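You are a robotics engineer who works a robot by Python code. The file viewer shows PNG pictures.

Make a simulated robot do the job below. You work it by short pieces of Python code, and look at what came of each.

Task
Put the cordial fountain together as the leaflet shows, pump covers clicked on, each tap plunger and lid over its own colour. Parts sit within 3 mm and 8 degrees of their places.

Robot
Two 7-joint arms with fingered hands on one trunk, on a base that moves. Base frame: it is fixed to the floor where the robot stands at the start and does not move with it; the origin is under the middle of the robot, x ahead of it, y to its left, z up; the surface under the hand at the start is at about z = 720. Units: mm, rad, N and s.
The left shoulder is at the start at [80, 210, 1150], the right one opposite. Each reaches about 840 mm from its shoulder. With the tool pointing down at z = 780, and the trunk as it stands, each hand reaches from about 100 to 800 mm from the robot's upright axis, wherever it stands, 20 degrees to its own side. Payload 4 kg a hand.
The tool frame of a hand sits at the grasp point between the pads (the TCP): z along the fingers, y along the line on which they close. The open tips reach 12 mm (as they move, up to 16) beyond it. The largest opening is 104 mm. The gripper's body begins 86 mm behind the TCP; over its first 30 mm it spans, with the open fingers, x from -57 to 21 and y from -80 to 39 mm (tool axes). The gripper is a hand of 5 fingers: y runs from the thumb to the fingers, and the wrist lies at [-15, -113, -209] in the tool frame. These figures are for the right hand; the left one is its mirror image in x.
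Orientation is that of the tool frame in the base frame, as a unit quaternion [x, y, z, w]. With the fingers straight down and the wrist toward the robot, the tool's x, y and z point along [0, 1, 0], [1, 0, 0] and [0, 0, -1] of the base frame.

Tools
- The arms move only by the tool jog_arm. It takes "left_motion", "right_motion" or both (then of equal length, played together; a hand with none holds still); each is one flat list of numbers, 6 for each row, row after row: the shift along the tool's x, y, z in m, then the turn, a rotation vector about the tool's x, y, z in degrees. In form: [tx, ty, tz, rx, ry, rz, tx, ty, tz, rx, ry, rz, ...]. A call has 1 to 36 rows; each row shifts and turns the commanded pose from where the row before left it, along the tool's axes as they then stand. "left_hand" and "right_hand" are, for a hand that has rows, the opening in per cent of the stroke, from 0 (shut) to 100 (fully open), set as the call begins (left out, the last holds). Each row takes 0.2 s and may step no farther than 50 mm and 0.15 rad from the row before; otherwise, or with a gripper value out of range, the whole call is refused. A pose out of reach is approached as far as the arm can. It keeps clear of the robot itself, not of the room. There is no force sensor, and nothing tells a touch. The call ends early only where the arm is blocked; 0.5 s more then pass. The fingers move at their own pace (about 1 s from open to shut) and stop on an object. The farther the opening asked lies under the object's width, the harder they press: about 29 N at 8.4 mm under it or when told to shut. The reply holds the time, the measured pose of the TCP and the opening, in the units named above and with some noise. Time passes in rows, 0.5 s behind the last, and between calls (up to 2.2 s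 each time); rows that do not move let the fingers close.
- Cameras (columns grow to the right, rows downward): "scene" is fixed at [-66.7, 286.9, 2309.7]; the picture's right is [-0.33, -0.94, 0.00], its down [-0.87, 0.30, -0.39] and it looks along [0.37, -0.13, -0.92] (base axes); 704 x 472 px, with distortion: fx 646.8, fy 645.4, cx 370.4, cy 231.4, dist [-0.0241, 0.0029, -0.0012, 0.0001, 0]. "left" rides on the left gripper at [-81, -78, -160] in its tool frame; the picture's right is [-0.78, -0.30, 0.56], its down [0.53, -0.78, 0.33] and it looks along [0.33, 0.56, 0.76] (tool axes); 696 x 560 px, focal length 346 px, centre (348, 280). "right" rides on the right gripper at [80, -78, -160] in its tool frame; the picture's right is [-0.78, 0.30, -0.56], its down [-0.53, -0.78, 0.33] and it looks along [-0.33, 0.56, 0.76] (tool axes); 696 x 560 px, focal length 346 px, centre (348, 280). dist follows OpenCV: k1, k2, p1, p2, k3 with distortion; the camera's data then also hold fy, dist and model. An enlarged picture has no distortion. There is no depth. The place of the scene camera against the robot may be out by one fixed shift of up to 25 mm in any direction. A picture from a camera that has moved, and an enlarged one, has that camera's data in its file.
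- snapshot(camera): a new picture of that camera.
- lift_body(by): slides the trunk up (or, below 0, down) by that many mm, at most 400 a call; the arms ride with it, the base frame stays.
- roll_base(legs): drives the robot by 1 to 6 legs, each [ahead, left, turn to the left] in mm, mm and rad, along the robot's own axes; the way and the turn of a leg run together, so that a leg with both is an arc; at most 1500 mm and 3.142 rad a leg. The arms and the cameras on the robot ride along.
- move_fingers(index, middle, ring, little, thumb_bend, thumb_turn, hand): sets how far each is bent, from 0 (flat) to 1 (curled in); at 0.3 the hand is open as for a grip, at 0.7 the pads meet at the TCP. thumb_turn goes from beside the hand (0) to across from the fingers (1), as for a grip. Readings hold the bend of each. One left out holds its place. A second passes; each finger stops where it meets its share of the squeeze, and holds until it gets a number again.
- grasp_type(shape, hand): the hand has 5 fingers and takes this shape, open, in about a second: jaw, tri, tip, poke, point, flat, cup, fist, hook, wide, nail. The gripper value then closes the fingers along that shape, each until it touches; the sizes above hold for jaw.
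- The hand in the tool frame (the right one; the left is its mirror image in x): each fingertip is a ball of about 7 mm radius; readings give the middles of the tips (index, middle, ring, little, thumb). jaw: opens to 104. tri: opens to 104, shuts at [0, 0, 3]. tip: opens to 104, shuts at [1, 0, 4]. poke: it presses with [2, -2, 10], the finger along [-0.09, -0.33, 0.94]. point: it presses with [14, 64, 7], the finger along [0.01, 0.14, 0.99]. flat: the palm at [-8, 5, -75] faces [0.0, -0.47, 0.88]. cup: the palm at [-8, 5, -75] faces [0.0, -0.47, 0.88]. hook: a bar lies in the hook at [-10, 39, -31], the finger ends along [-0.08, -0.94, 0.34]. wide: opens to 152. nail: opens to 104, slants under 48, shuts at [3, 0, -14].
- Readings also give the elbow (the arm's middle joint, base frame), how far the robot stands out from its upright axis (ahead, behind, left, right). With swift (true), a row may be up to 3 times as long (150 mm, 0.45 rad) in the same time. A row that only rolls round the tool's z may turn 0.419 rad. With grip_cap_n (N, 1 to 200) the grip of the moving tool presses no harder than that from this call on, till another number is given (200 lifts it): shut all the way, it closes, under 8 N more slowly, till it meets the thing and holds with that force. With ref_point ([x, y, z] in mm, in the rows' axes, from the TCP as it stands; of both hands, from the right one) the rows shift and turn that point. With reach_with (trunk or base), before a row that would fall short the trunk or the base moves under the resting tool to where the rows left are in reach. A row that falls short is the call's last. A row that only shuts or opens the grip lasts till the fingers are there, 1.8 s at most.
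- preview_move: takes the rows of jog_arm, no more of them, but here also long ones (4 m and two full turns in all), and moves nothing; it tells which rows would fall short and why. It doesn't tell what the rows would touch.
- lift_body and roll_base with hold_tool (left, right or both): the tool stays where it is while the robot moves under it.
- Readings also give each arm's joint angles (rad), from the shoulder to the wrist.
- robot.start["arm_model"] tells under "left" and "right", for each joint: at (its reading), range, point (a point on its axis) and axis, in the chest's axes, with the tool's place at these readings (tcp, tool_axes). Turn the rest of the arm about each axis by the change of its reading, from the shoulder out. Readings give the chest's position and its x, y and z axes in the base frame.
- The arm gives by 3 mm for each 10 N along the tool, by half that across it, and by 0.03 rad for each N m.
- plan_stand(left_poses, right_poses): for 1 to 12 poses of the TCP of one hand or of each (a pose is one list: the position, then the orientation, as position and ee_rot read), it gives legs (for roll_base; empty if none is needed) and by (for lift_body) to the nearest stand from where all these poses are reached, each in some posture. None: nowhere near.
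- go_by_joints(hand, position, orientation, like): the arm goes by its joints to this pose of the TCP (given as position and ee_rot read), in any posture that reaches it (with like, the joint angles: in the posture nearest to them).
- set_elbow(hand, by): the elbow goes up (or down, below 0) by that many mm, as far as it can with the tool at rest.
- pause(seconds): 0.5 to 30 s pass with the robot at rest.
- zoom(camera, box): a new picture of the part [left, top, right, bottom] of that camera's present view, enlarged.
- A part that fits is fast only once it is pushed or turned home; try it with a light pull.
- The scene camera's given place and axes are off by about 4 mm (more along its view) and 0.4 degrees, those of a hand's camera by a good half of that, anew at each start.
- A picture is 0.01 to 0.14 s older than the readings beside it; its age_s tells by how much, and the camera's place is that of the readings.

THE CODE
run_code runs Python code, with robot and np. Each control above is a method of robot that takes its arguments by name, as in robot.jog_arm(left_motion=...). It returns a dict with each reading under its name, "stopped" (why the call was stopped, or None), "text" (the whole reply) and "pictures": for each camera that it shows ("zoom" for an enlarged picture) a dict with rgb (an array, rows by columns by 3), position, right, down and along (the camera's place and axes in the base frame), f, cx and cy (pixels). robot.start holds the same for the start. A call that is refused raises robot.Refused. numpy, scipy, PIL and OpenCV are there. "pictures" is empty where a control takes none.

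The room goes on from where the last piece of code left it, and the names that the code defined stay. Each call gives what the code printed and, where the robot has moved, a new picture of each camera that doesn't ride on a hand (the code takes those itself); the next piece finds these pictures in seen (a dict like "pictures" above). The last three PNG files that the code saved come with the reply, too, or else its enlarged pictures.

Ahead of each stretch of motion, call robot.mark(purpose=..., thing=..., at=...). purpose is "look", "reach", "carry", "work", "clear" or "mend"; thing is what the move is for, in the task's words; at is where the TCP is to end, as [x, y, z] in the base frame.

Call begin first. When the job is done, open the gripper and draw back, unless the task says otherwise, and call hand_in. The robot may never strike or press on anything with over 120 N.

Request:
begin()

```text
The code runs in /workdir/runs/start0.
time: 0.0
left_position: [400.5, 452.0, 1070.9]
left_ee_rot: [0.707, 0.707, -0.001, 0.0]
left_opening: 103.6
left_shape: jaw
left_bend: [0.3, 0.3, 0.3, 0.3, 0.3, 0.97]
left_fingertips: [[-5.4, 57.3, 3.2], [11.2, 58.6, 4.0], [28.3, 60.2, -0.2], [43.0, 56.4, -18.5], [0.0, -59.2, 1.6]]
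left_joint angles: [1.26, 1.15, -0.447, 1.751, 1.082, -2.009, -0.065]
left_elbow: [153.4, 466.3, 1011.5]
right_position: [513.7, 59.9, 1048.0]
right_ee_rot: [0.707, 0.708, -0.001, 0.0]
right_opening: 103.4
right_shape: jaw
right_bend: [0.3, 0.3, 0.3, 0.3, 0.3, 0.97]
right_fingertips: [[5.9, 57.6, 3.1], [-10.4, 59.2, 4.4], [-27.6, 58.8, -0.7], [-42.3, 57.0, -19.0], [-0.2, -59.1, 1.4]]
right_joint angles: [-0.635, 1.101, -0.056, 1.449, -0.368, -1.995, 0.424]
right_elbow: [288.0, -57.9, 995.1]
trunk travel left (down, up): [-525.0, 315.0]
robot x, y, heading: [1.5, -2.8, 0.001]
stands out: [591.0, 270.0, 535.0, 299.0]
chest position: [0.8, 1.0, 1151.0]
chest axes: [[1.0, 0.0, -0.0011], [0.0, 1.0, -0.0009], [0.0011, 0.0009, 1.0]]
at 0 s; pictures: scene
```

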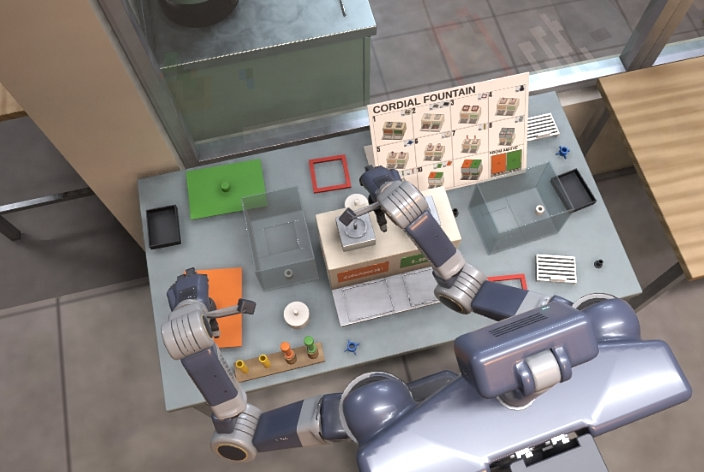

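```python
import numpy as np, cv2, json
from PIL import Image
print(robot.start.keys())
print(robot.start['arm_model'])
p=robot.start['pictures']['scene']
print({k:v for k,v in p.items() if k!='rgb'})
r=robot.zoom(camera='scene',box=[360,65,540,200])
z=r['pictures']['zoom']
print({k:(v if k!='rgb' else v.shape) for k,v in z.items()})
Image.fromarray(z['rgb']).save('leaf.png')
```

```text
dict_keys(['stopped', 'text', 'time', 'left_position', 'left_ee_rot', 'left_opening', 'left_shape', 'left_bend', 'left_fingertips', 'left_joint angles', 'left_elbow', 'right_position', 'right_ee_rot', 'right_opening', 'right_shape', 'right_bend', 'right_fingertips', 'right_joint angles', 'right_elbow', 'trunk travel left (down, up)', 'robot x, y, heading', 'stands out', 'chest position', 'chest axes', 'pictures', 'arm_model'])
{'left': {'at': [1.26013, 1.14965, -0.44768, 1.75091, 1.08245, -2.00957, -0.06493], 'range': [[-1.8675, 1.8675], [-1.15192, 2.16421], [-2.56563, 2.56563], [0.03491, 2.56563], [-2.86234, 2.86234], [-2.00713, 2.00713], [-3.00197, 3.00197]], 'point': [[78.6, 208.9, 68.7], [78.7, 209.0, -1.3], [103.8, 287.2, -38.0], [152.0, 465.4, -140.1], [189.3, 453.1, -50.2], [284.2, 465.1, 130.0], [326.4, 465.1, 74.1]], 'axis': [[-0.0011, -0.0009, 1.0], [0.9521, -0.3057, 0.0008], [-0.2794, -0.8693, 0.4077], [0.8047, -0.4437, -0.3945], [-0.4653, -0.0585, -0.8832], [0.0518, -0.9979, 0.0388], [-0.6022, -0.0003, 0.7983]], 'slides': [False, False, False, False, False, False, False], 'tcp': [397.8, 450.1, -79.2], 'tool_axes': [[-0.0001, 1.0, 0.0003], [1.0, 0.0001, 0.0005], [0.0005, 0.0003, -1.0]]}, 'right': {'at': [-0.63478, 1.10113, -0.0562, 1.4488, -0.36896, -1.99491, 0.42394], 'range': [[-1.8675, 1.8675], [-1.15192, 2.16421], [-2.56563, 2.56563], [0.03491, 2.56563], [-2.86234, 2.86234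], [-2.00713, 2.00713], [-3.00197, 3.00197]], 'point': [[78.6, -211.1, 68.3], [78.7, -211.0, -1.7], [143.4, -163.4, -42.3], [287.7, -58.5, -154.8], [314.0, -32.3, -64.1], [398.6, 44.0, 105.1], [440.8, 44.1, 49.3]], 'axis': [[0.0011, 0.0009, -1.0], [0.593, -0.8052, 0.0], [0.7186, 0.5292, -0.4512], [0.6124, -0.7889, 0.05], [0.4145, 0.3744, 0.8295], [0.3284, -0.9116, 0.2473], [0.6029, 0.0008, -0.7978]], 'slides': [False, False, False, False, False, False, False], 'tcp': [512.3, 59.2, -103.9], 'tool_axes': [[-0.0003, 1.0, 0.0007], [1.0, 0.0003, 0.0013], [0.0013, 0.0007, -1.0]]}}
{'position': array([ -66.7,  286.9, 2309.7]), 'right': array([-0.3284, -0.9445,  0.    ]), 'down': array([-0.8698,  0.3025, -0.3898]), 'along': array([ 0.3682, -0.128 , -0.9209]), 'f': 646.8, 'cx': 370.4, 'cy': 231.4, 'fy': 645.4, 'dist': array([-0.0241,  0.0029, -0.0012,  0.0001,  0.    ]), 'model': 'radial', 'age_s': 0.1}
{'position': array([ -66.7,  286.9, 2309.7]), 'right': array([-0.3284, -0.9445,  0.    ]), 'down': array([-0.8698,  0.3025, -0.3898]), 'along': array([ 0.3682, -0.128 , -0.9209]), 'f': 2258.6, 'cx': 73.3, 'cy': 583.3, 'age_s': 0.1, 'rgb': (474, 704, 3)}
at 0 s; pictures: leaf.png
```

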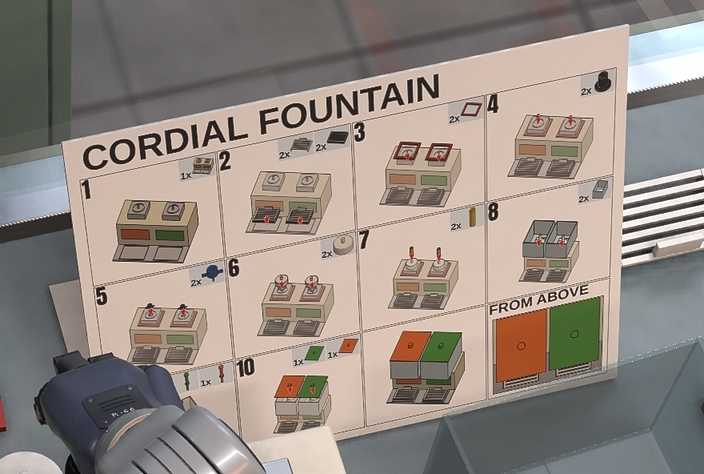

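```python
def zoom(cam,box,name=None):
    r=robot.zoom(camera=cam,box=[int(round(b)) for b in box]); z=r['pictures']['zoom']
    if name: Image.fromarray(z['rgb']).save(name)
    return z
def big(z,name,s=2):
    im=Image.fromarray(z['rgb']); im=im.resize((im.width*s,im.height*s),Image.LANCZOS); im.save(name)
a=zoom('scene',[370,100,452,155]); big(a,'a.png')
b=zoom('scene',[450,80,532,135]); big(b,'b.png')
c=zoom('scene',[372,135,456,192]); big(c,'c.png')
```

```text
at 0 s; pictures: a.png, b.png, c.png
```

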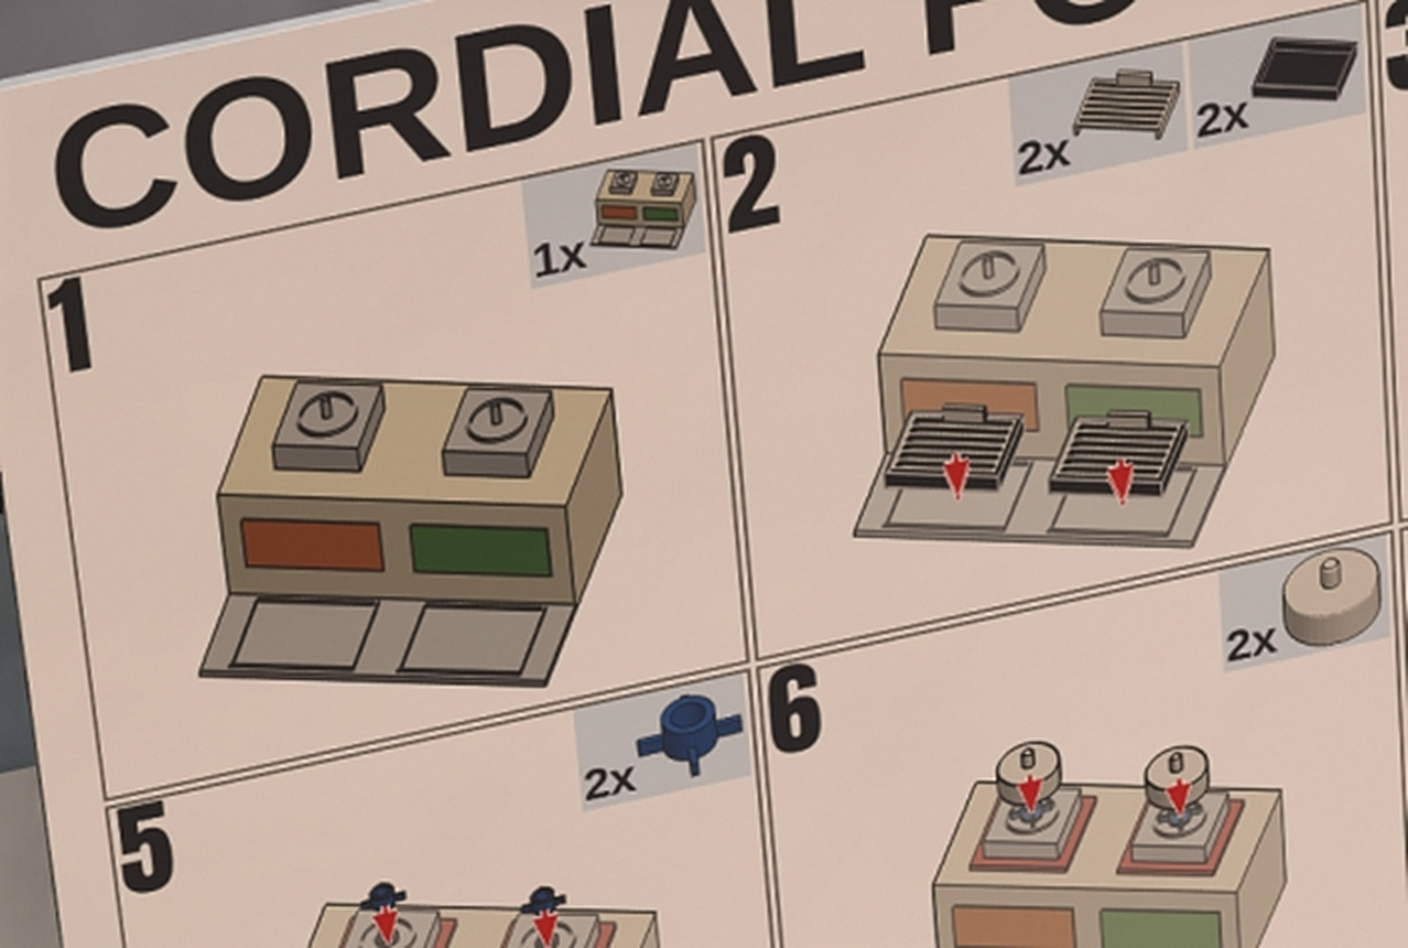

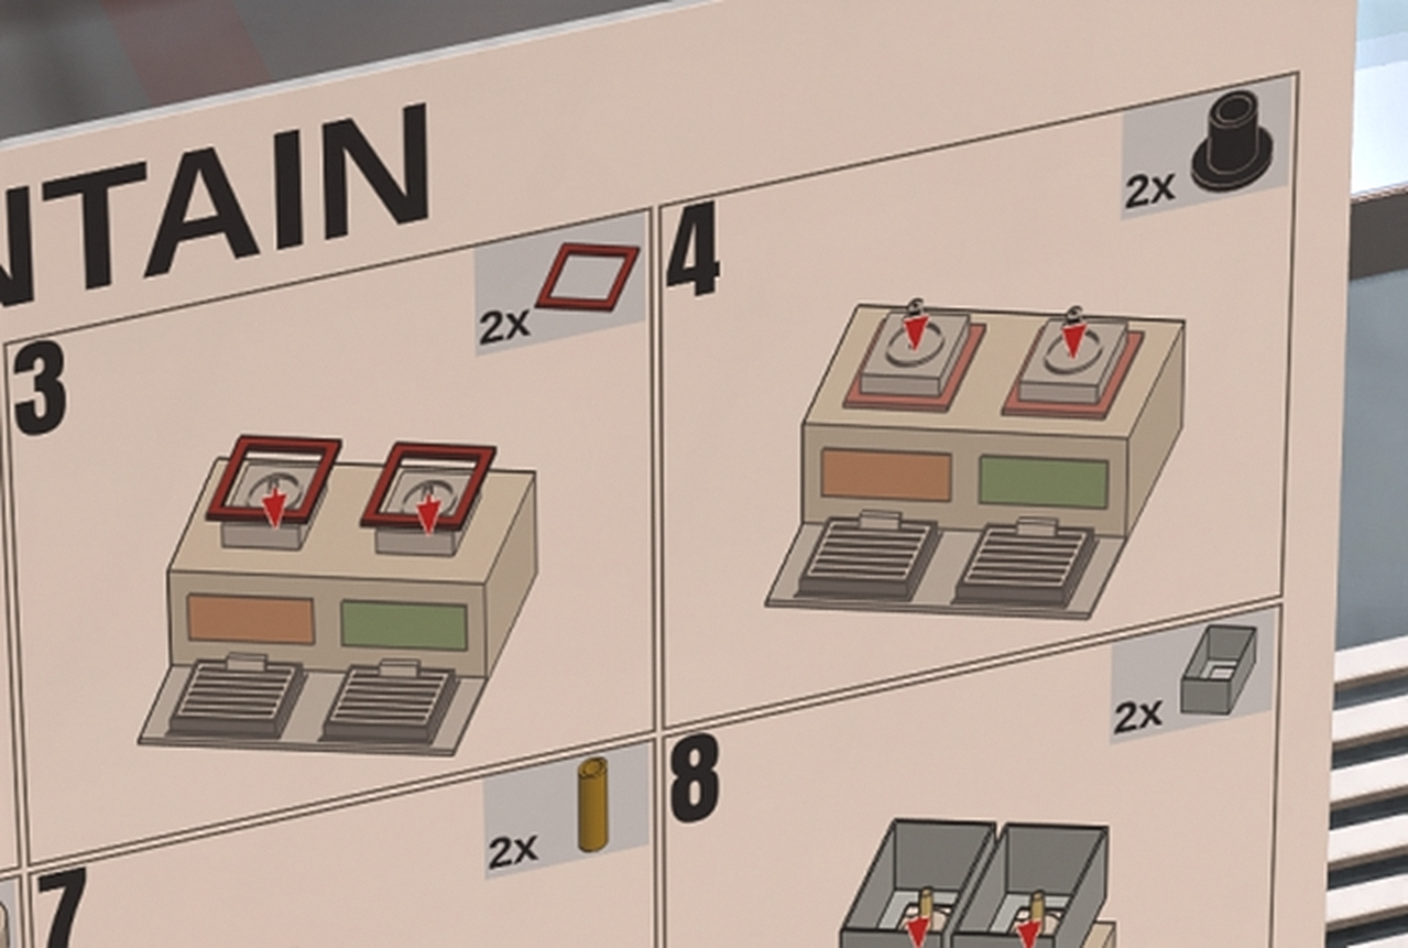

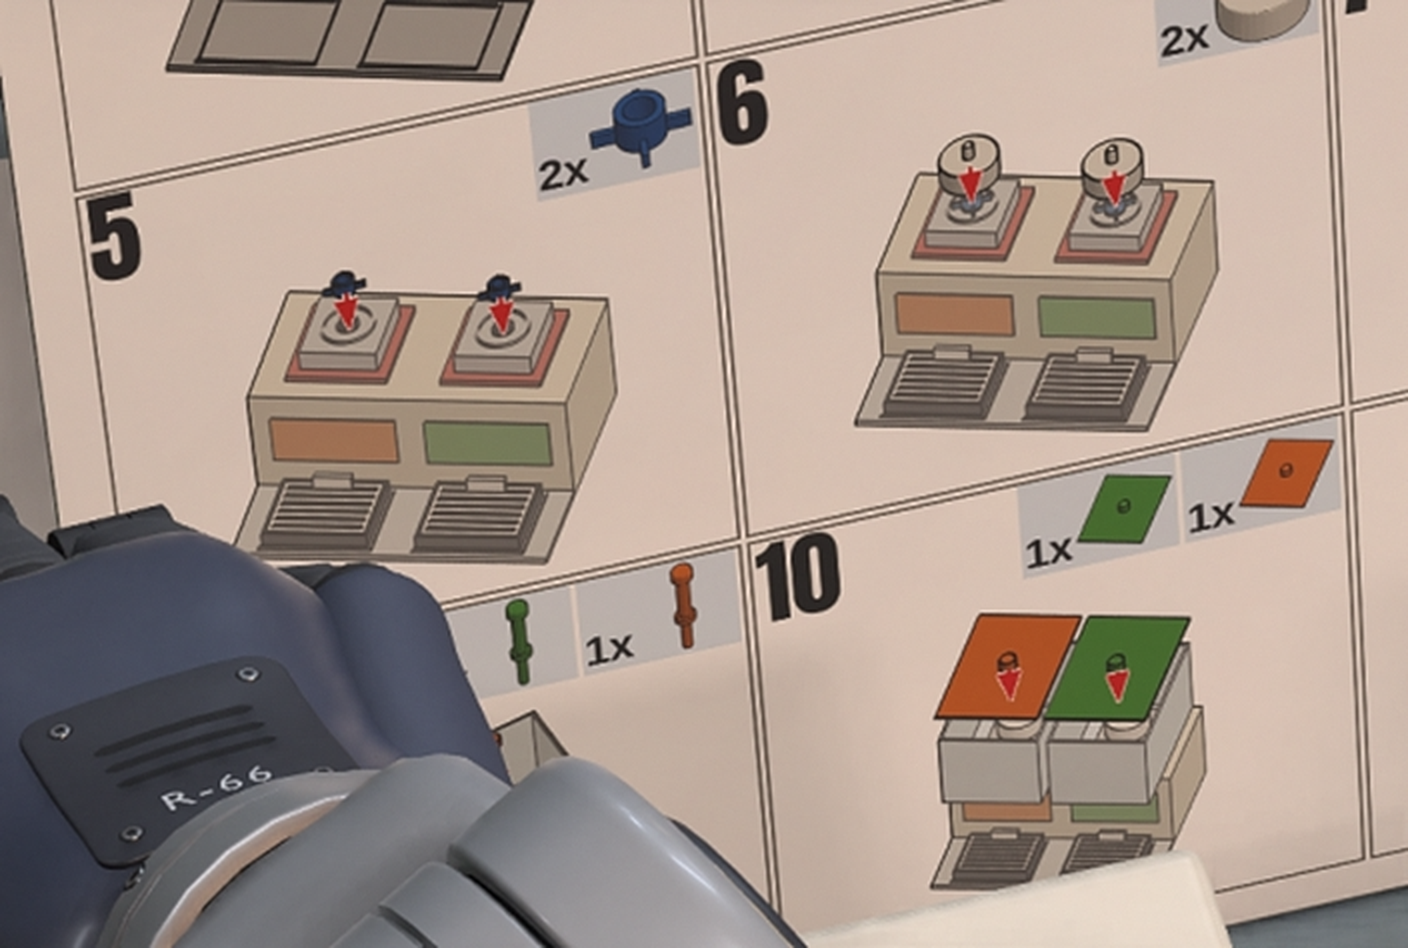

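```python
a=zoom('scene',[450,115,535,185]); big(a,'a.png')
b=zoom('scene',[135,140,370,300]); big(b,'b.png')
c=zoom('scene',[150,250,385,410]); big(c,'c.png')
```

```text
at 0 s; pictures: a.png, b.png, c.png
```

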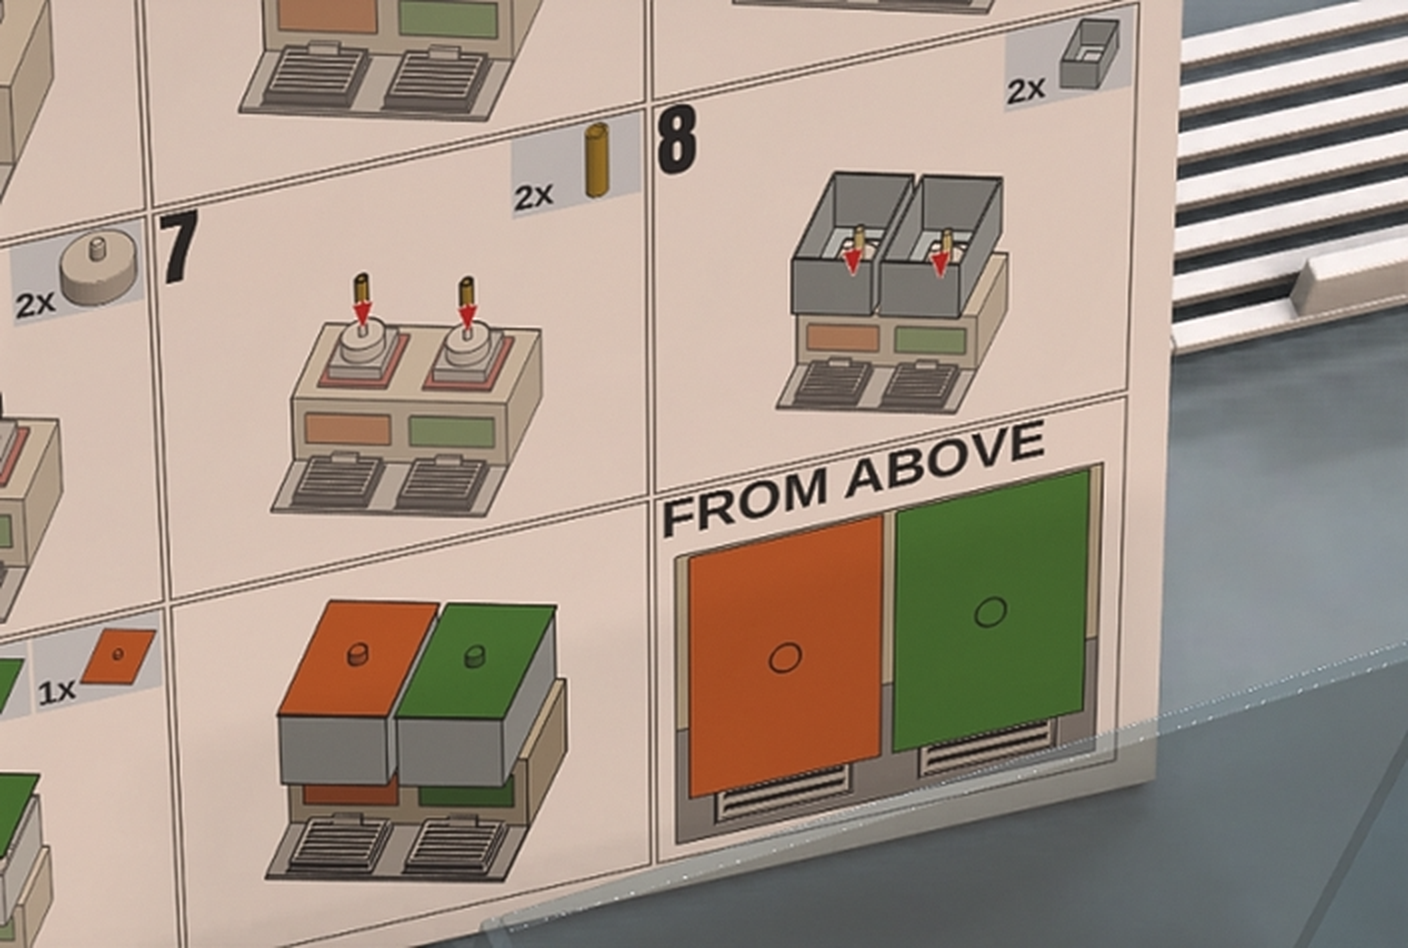

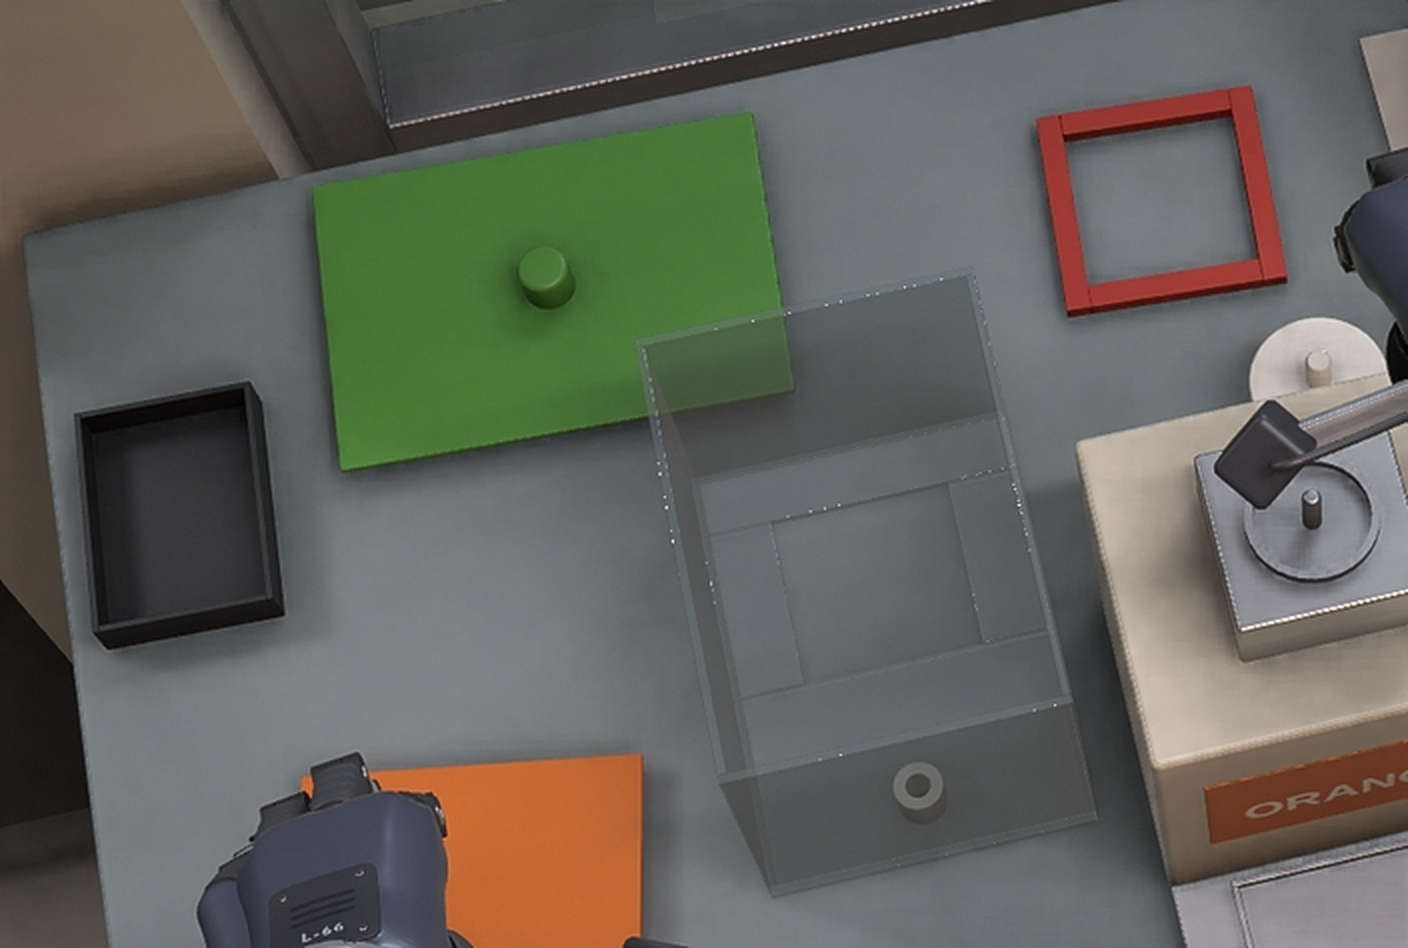

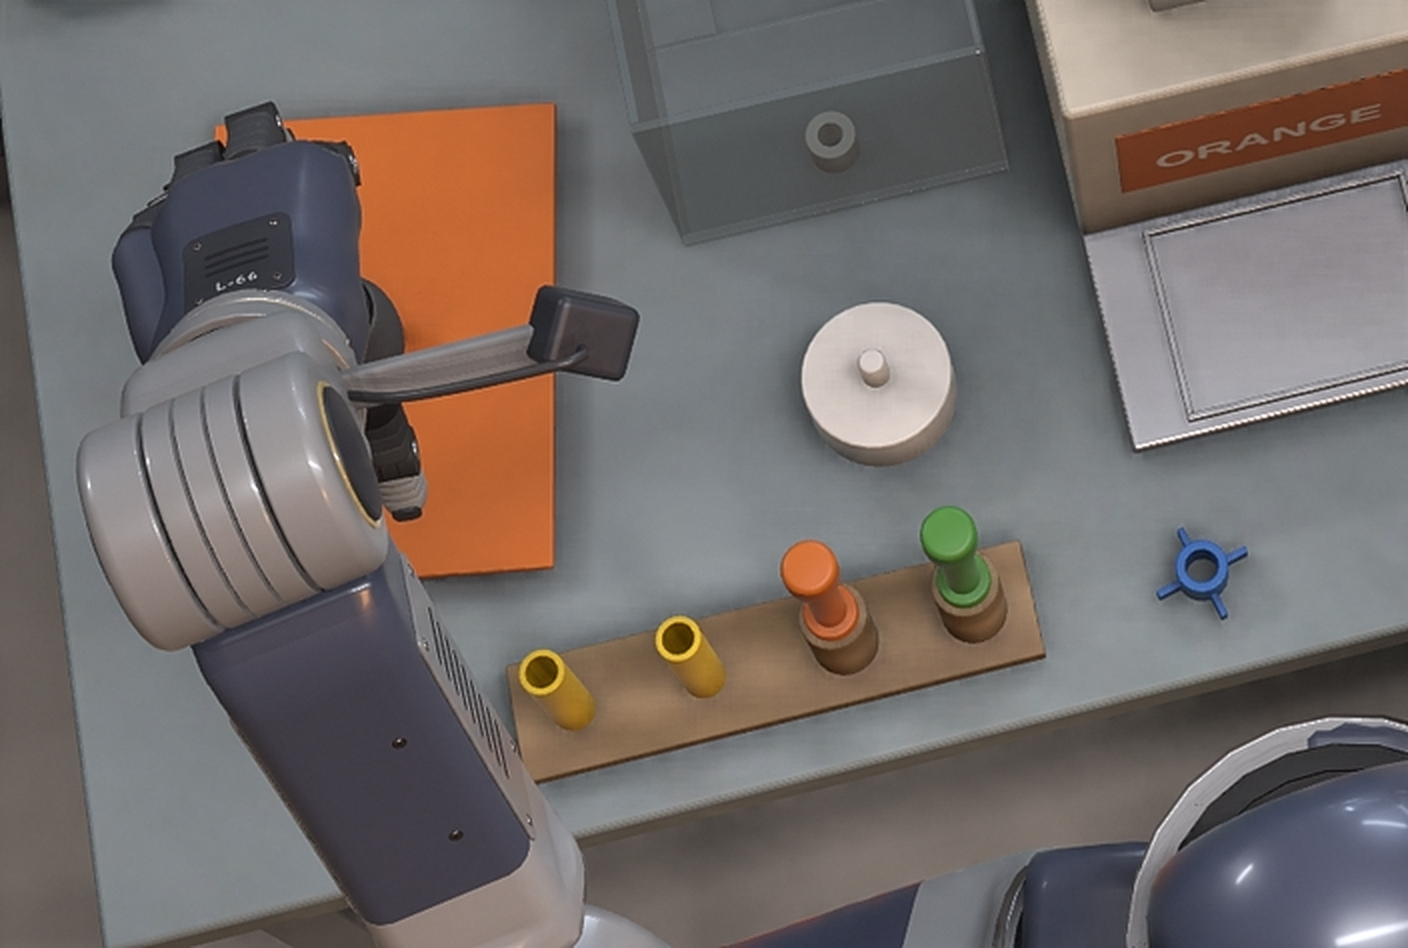

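```python
a=zoom('scene',[430,100,660,310]); big(a,'a.png')
L=robot.snapshot(camera='left')['pictures']['left']; big(L,'b.png')
R=robot.snapshot(camera='right')['pictures']['right']; big(R,'c.png')
print({k:v for k,v in L.items() if k!='rgb'});print({k:v for k,v in R.items() if k!='rgb'})
```

```text
{'position': array([ 322.4,  371.4, 1232.4]), 'right': array([-0.2969, -0.777 , -0.5552]), 'down': array([-0.7771,  0.5344, -0.3324]), 'along': array([ 0.5549,  0.3327, -0.7624]), 'f': 345.8, 'cx': 348.0, 'cy': 280.0, 'age_s': 0.046}
{'position': array([ 438.3,  141.5, 1206.9]), 'right': array([ 0.2963, -0.7752,  0.5578]), 'down': array([-0.7771, -0.5353, -0.3311]), 'along': array([ 0.5553, -0.3354, -0.761 ]), 'f': 345.8, 'cx': 348.0, 'cy': 280.0, 'age_s': 0.049}
at 0 s; pictures: a.png, b.png, c.png
```

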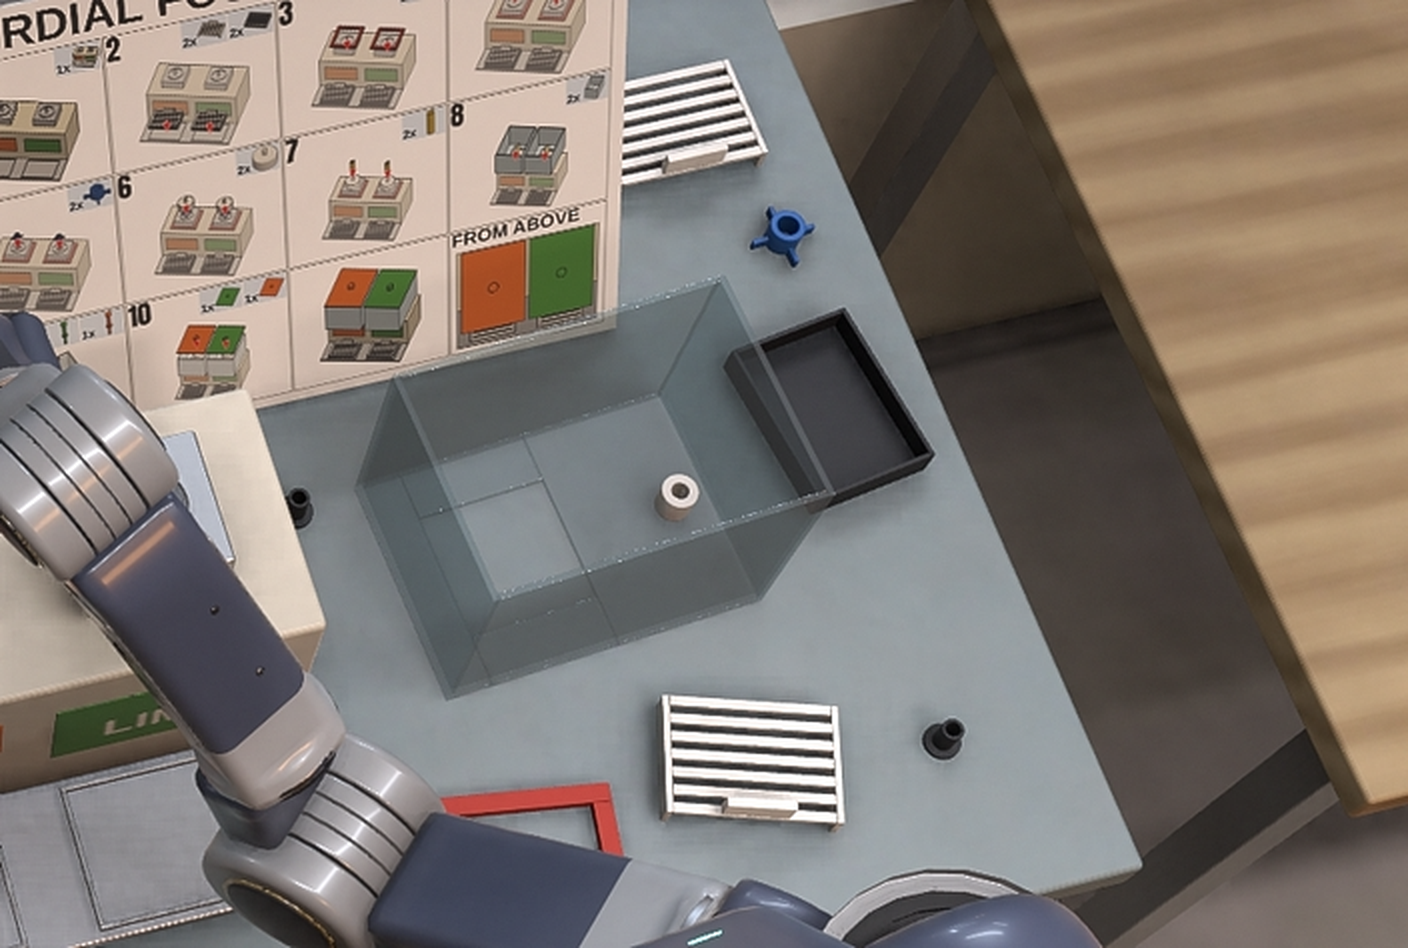

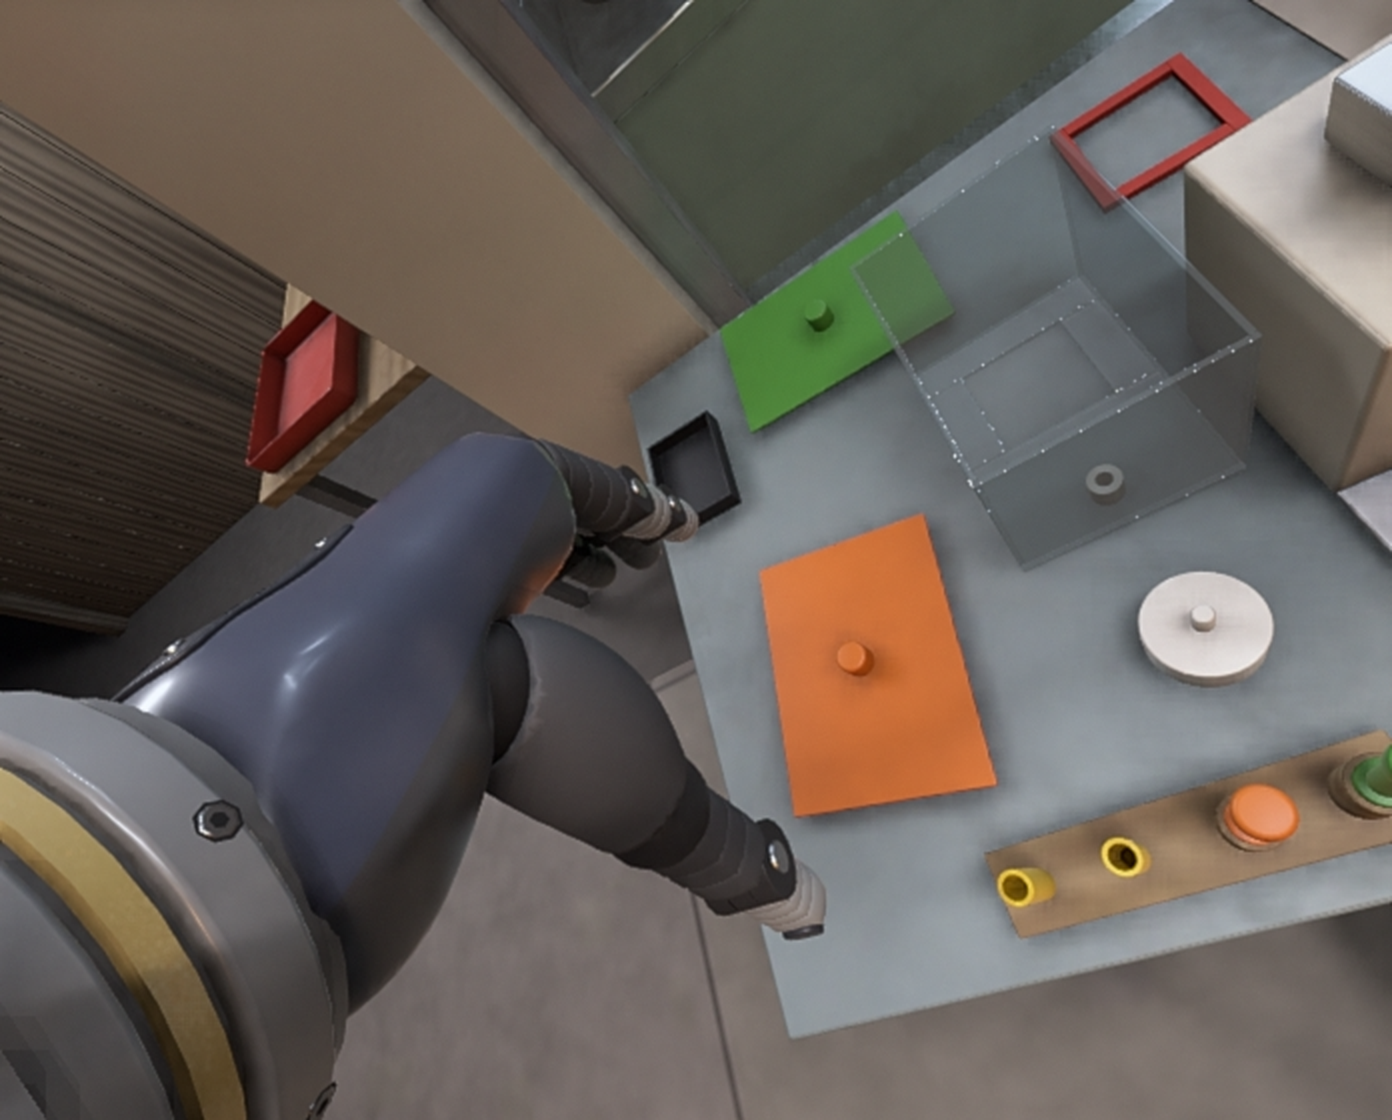

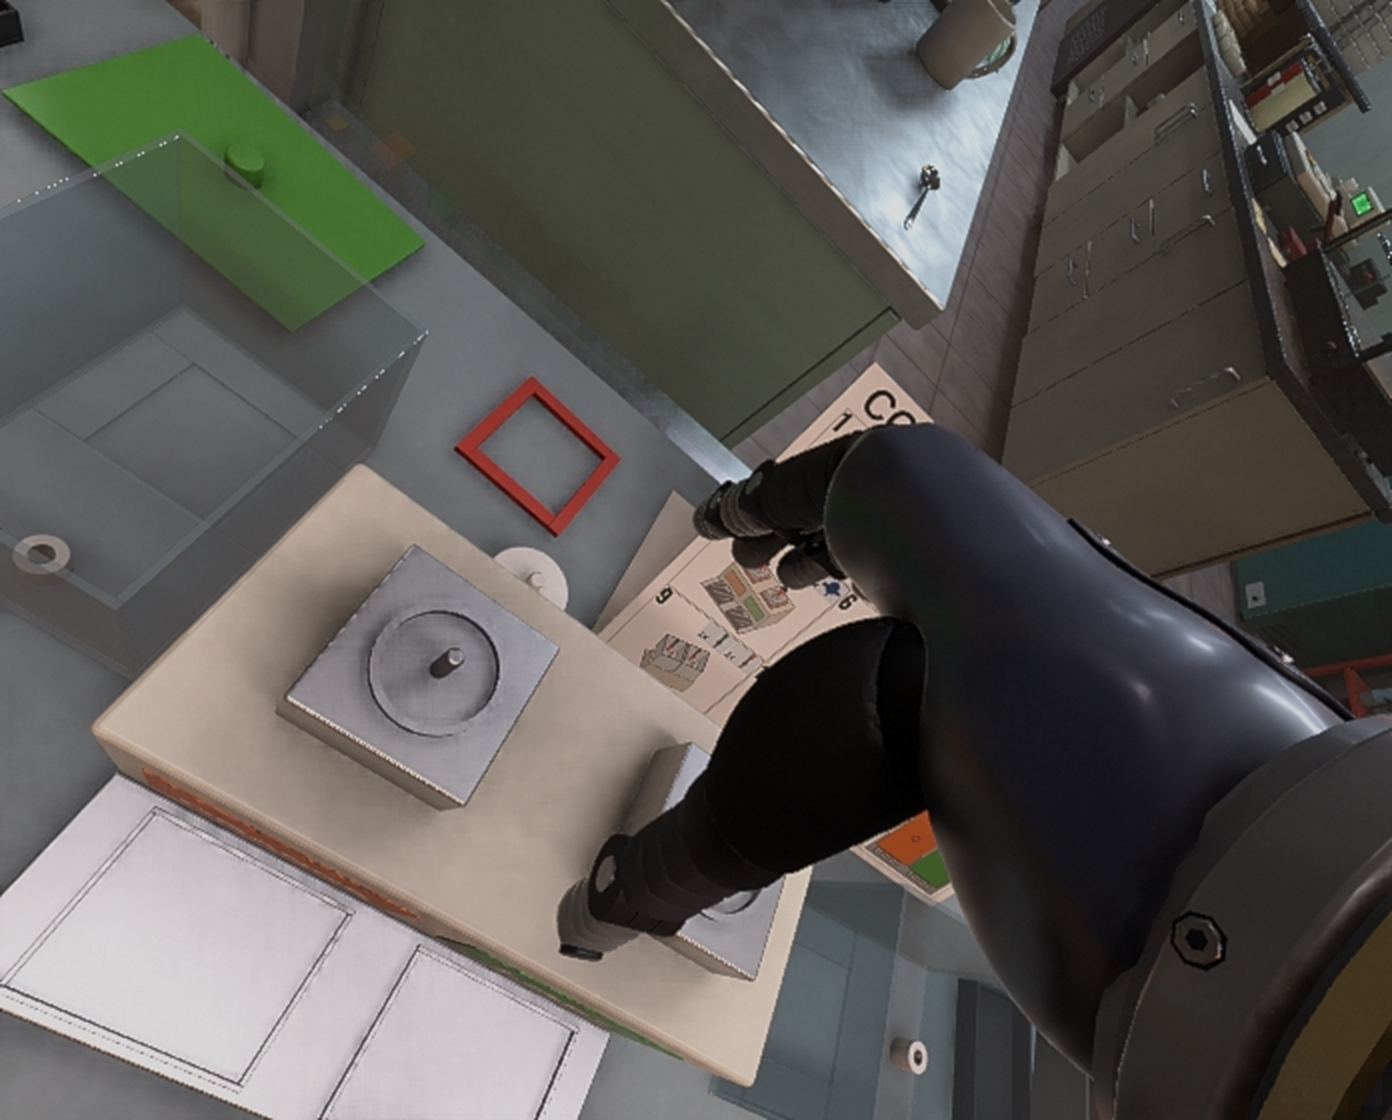

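```python
a=zoom('right',[300,280,400,360]); big(a,'a.png')
b=zoom('right',[125,260,305,410]); big(b,'b.png')
c=zoom('right',[0,370,320,560]); big(c,'c.png')
Z={}
Z['R0_seat']=b; Z['R0_front']=c; Z['R0']=R; Z['L0']=L
```

```text
at 0 s; pictures: a.png, b.png, c.png
```

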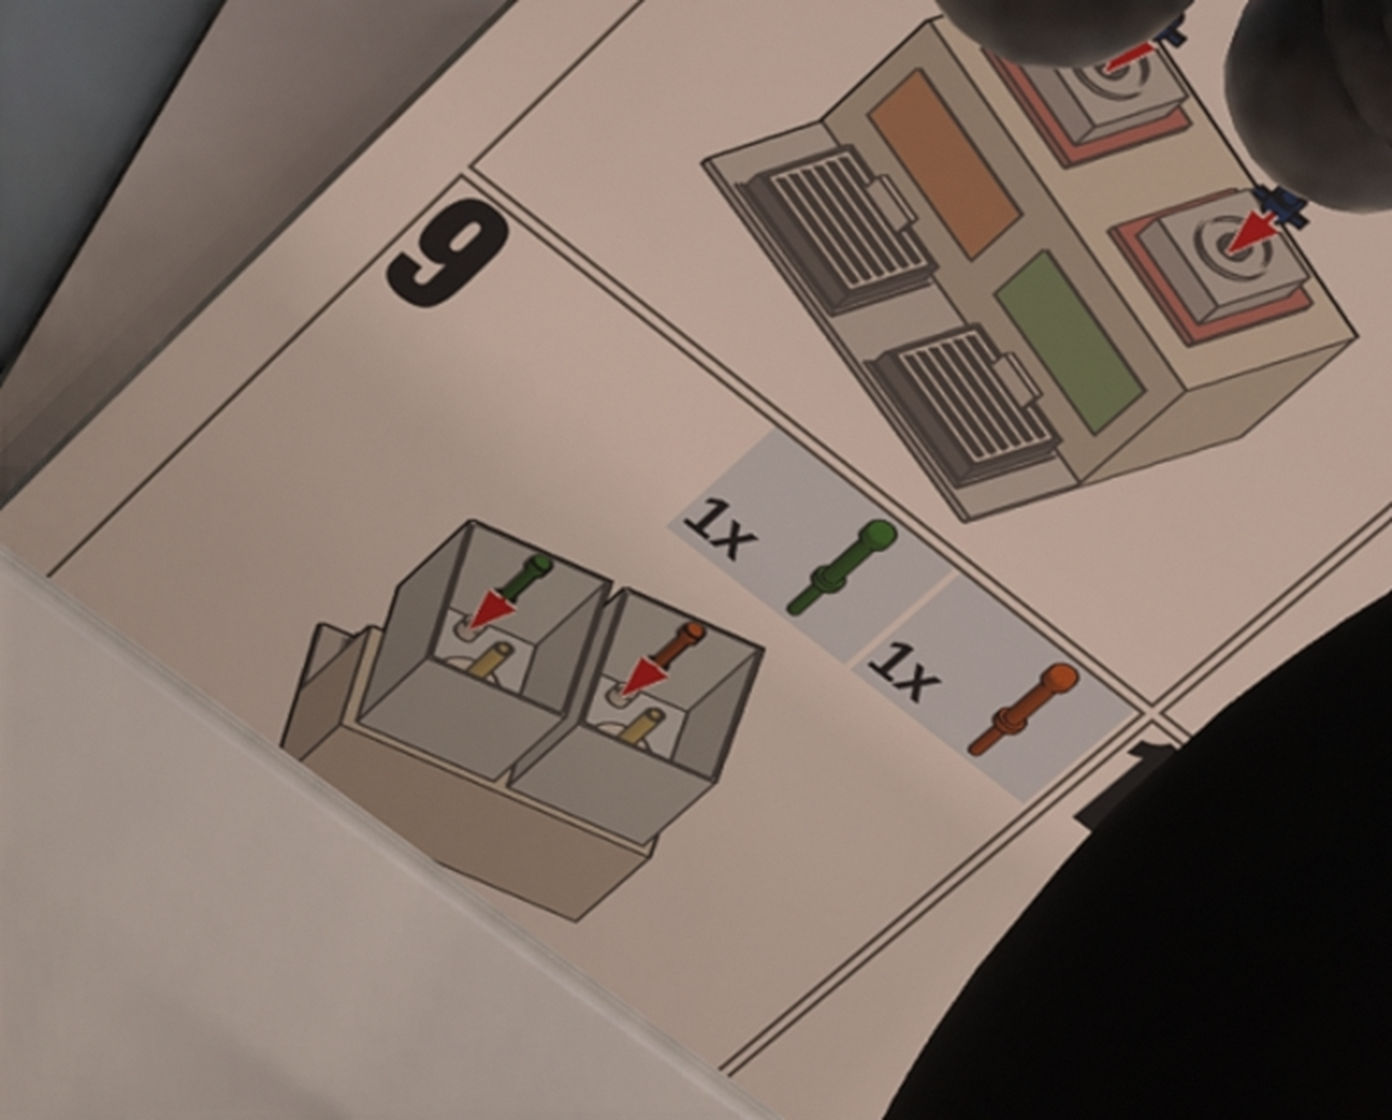

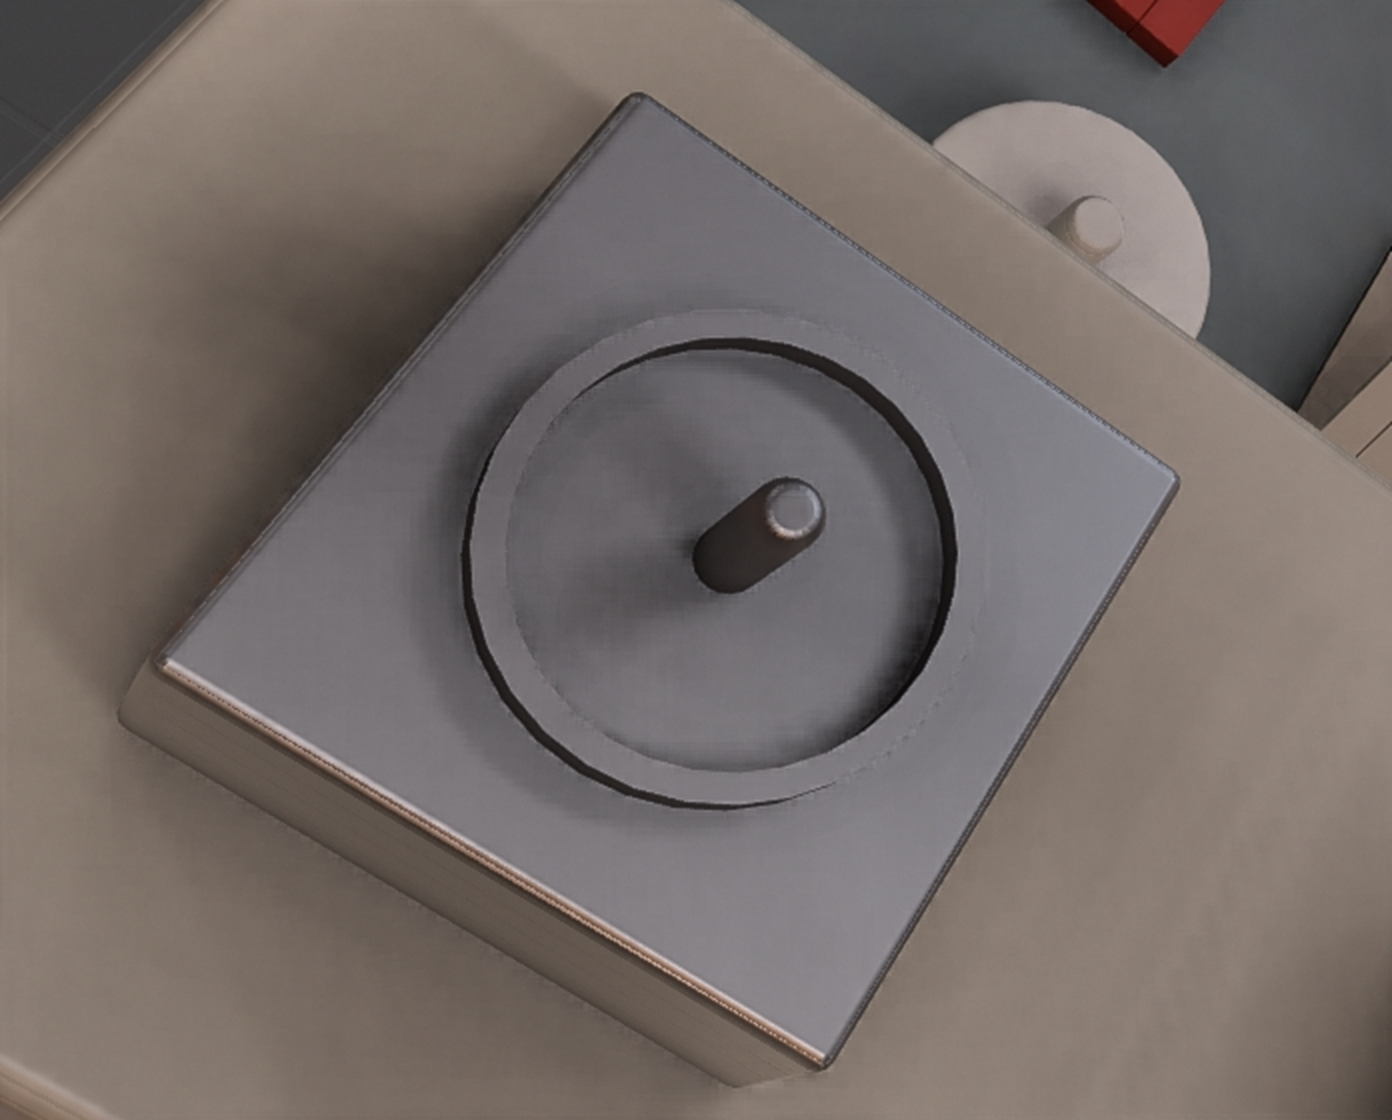

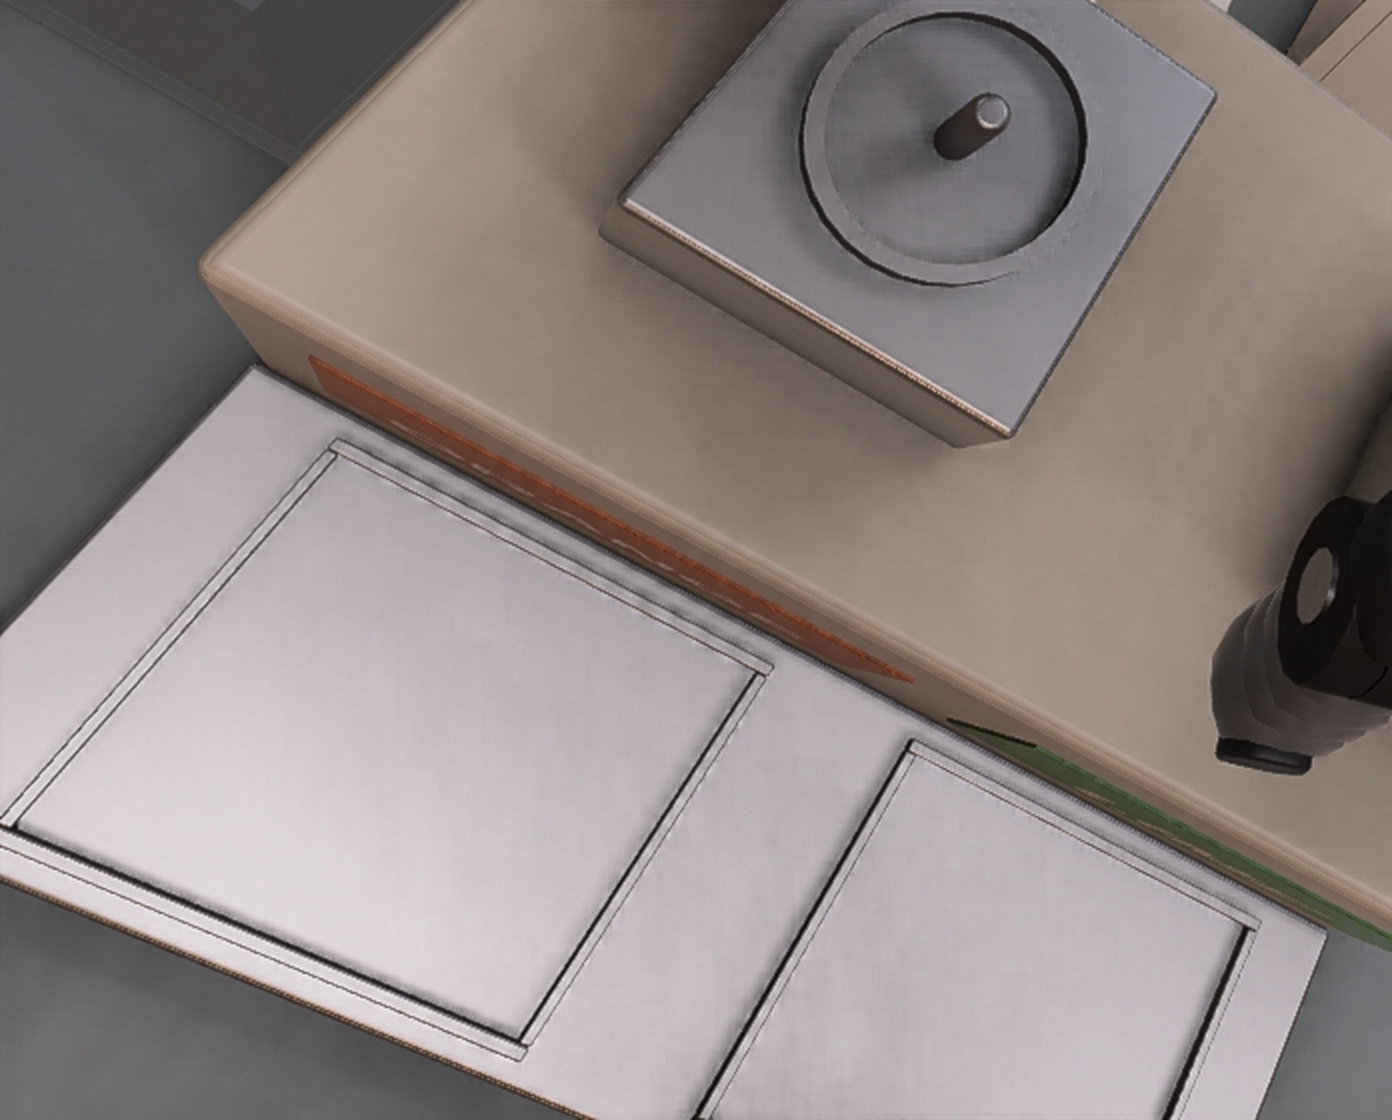

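```python
from scipy.spatial.transform import Rotation as Rot
from scipy.optimize import least_squares
from PIL import ImageDraw, ImageFont
import pickle
def camR(c): 
    M=np.array([c['right'],c['down'],c['along']],float)
    U,_,Vt=np.linalg.svd(M); return U@Vt
def proj(c,P):
    P=np.atleast_2d(np.asarray(P,float)); q=(P-c['position'])@camR(c).T
    x=q[:,0]/q[:,2]; y=q[:,1]/q[:,2]
    if 'dist' in c:
        k1,k2,p1,p2,k3=c['dist']; r2=x*x+y*y; s=1+k1*r2+k2*r2*r2+k3*r2**3
        x,y=x*s+2*p1*x*y+p2*(r2+2*x*x), y*s+p1*(r2+2*y*y)+2*p2*x*y
    return np.stack([c['f']*x+c['cx'],c.get('fy',c['f'])*y+c['cy']],1)
def ray(c,uv):
    x=(uv[0]-c['cx'])/c['f']; y=(uv[1]-c['cy'])/c.get('fy',c['f'])
    if 'dist' in c:
        x,y=cv2.undistortPoints(np.array([[[x,y]]],float),np.eye(3),np.array(c['dist'],float))[0,0]
    d=np.array([x,y,1.])@camR(c); return d/np.linalg.norm(d)
def hit(c,uv,z):
    d=ray(c,uv); return c['position']+d*(z-c['position'][2])/d[2]
def tri(obs):
    A=np.zeros((3,3)); b=np.zeros(3)
    for c,uv in obs:
        d=ray(c,uv); M=np.eye(3)-np.outer(d,d); A+=M; b+=M@c['position']
    P=np.linalg.solve(A,b)
    res=[np.linalg.norm(np.cross(P-c['position'],ray(c,uv))) for c,uv in obs]
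    return P,np.round(res,2)
np.set_printoptions(precision=2,suppress=True,linewidth=160)
tiles=[]
for v in range(70,420,70):
    for u in range(125,650,105):
        tiles.append(zoom('scene',[u,v,u+118,v+79]))
print(len(tiles),tiles[0]['f'],tiles[0]['rgb'].shape)
try: font=ImageFont.truetype('DejaVuSans.ttf',14)
except Exception as e:
    try: font=ImageFont.load_default(size=14)
    except: font=ImageFont.load_default()
def ortho(cams,z,x0,x1,y0,y1,s,name=None,step=50,grid=True):
    # picture: up = +x, left = +y
    if isinstance(cams,dict): cams=[cams]
    H=int((x1-x0)*s); W=int((y1-y0)*s)
    X,Y=np.meshgrid(x1-(np.arange(H)+.5)/s,y1-(np.arange(W)+.5)/s,indexing='ij')
    P=np.stack([X.ravel(),Y.ravel(),np.full(X.size,z)],1)
    out=np.zeros((H,W,3),np.uint8)
    for c in cams:
        uv=proj(c,P).astype(np.float32)-0.5; h,w=c['rgb'].shape[:2]
        mu=uv[:,0].reshape(H,W); mv=uv[:,1].reshape(H,W)
        m=(mu>=1)&(mu<w-2)&(mv>=1)&(mv<h-2)&(((P-c['position'])@c['along']).reshape(H,W)>0)
        if m.any():
            im=cv2.remap(c['rgb'],mu,mv,cv2.INTER_CUBIC); out[m]=im[m]
    im=Image.fromarray(out)
    if grid:
        d=ImageDraw.Draw(im,'RGBA')
        for x in np.arange(np.ceil(x0/step)*step,x1,step):
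            d.line([(0,(x1-x)*s),(W,(x1-x)*s)],fill=(255,255,0,70)); d.text((2,(x1-x)*s),f'{x:g}',fill=(255,255,0),font=font)
        for y in np.arange(np.ceil(y0/step)*step,y1,step):
            d.line([((y1-y)*s,0),((y1-y)*s,H)],fill=(255,255,0,70)); d.text(((y1-y)*s+2,2),f'{y:g}',fill=(255,255,0),font=font)
    if name: im.save(name)
    return im
ortho(tiles,720,100,1000,-800,750,1.0,'a.png')
```

```text
25 3827.6 (474, 704, 3)
at 0 s; pictures: a.png
```

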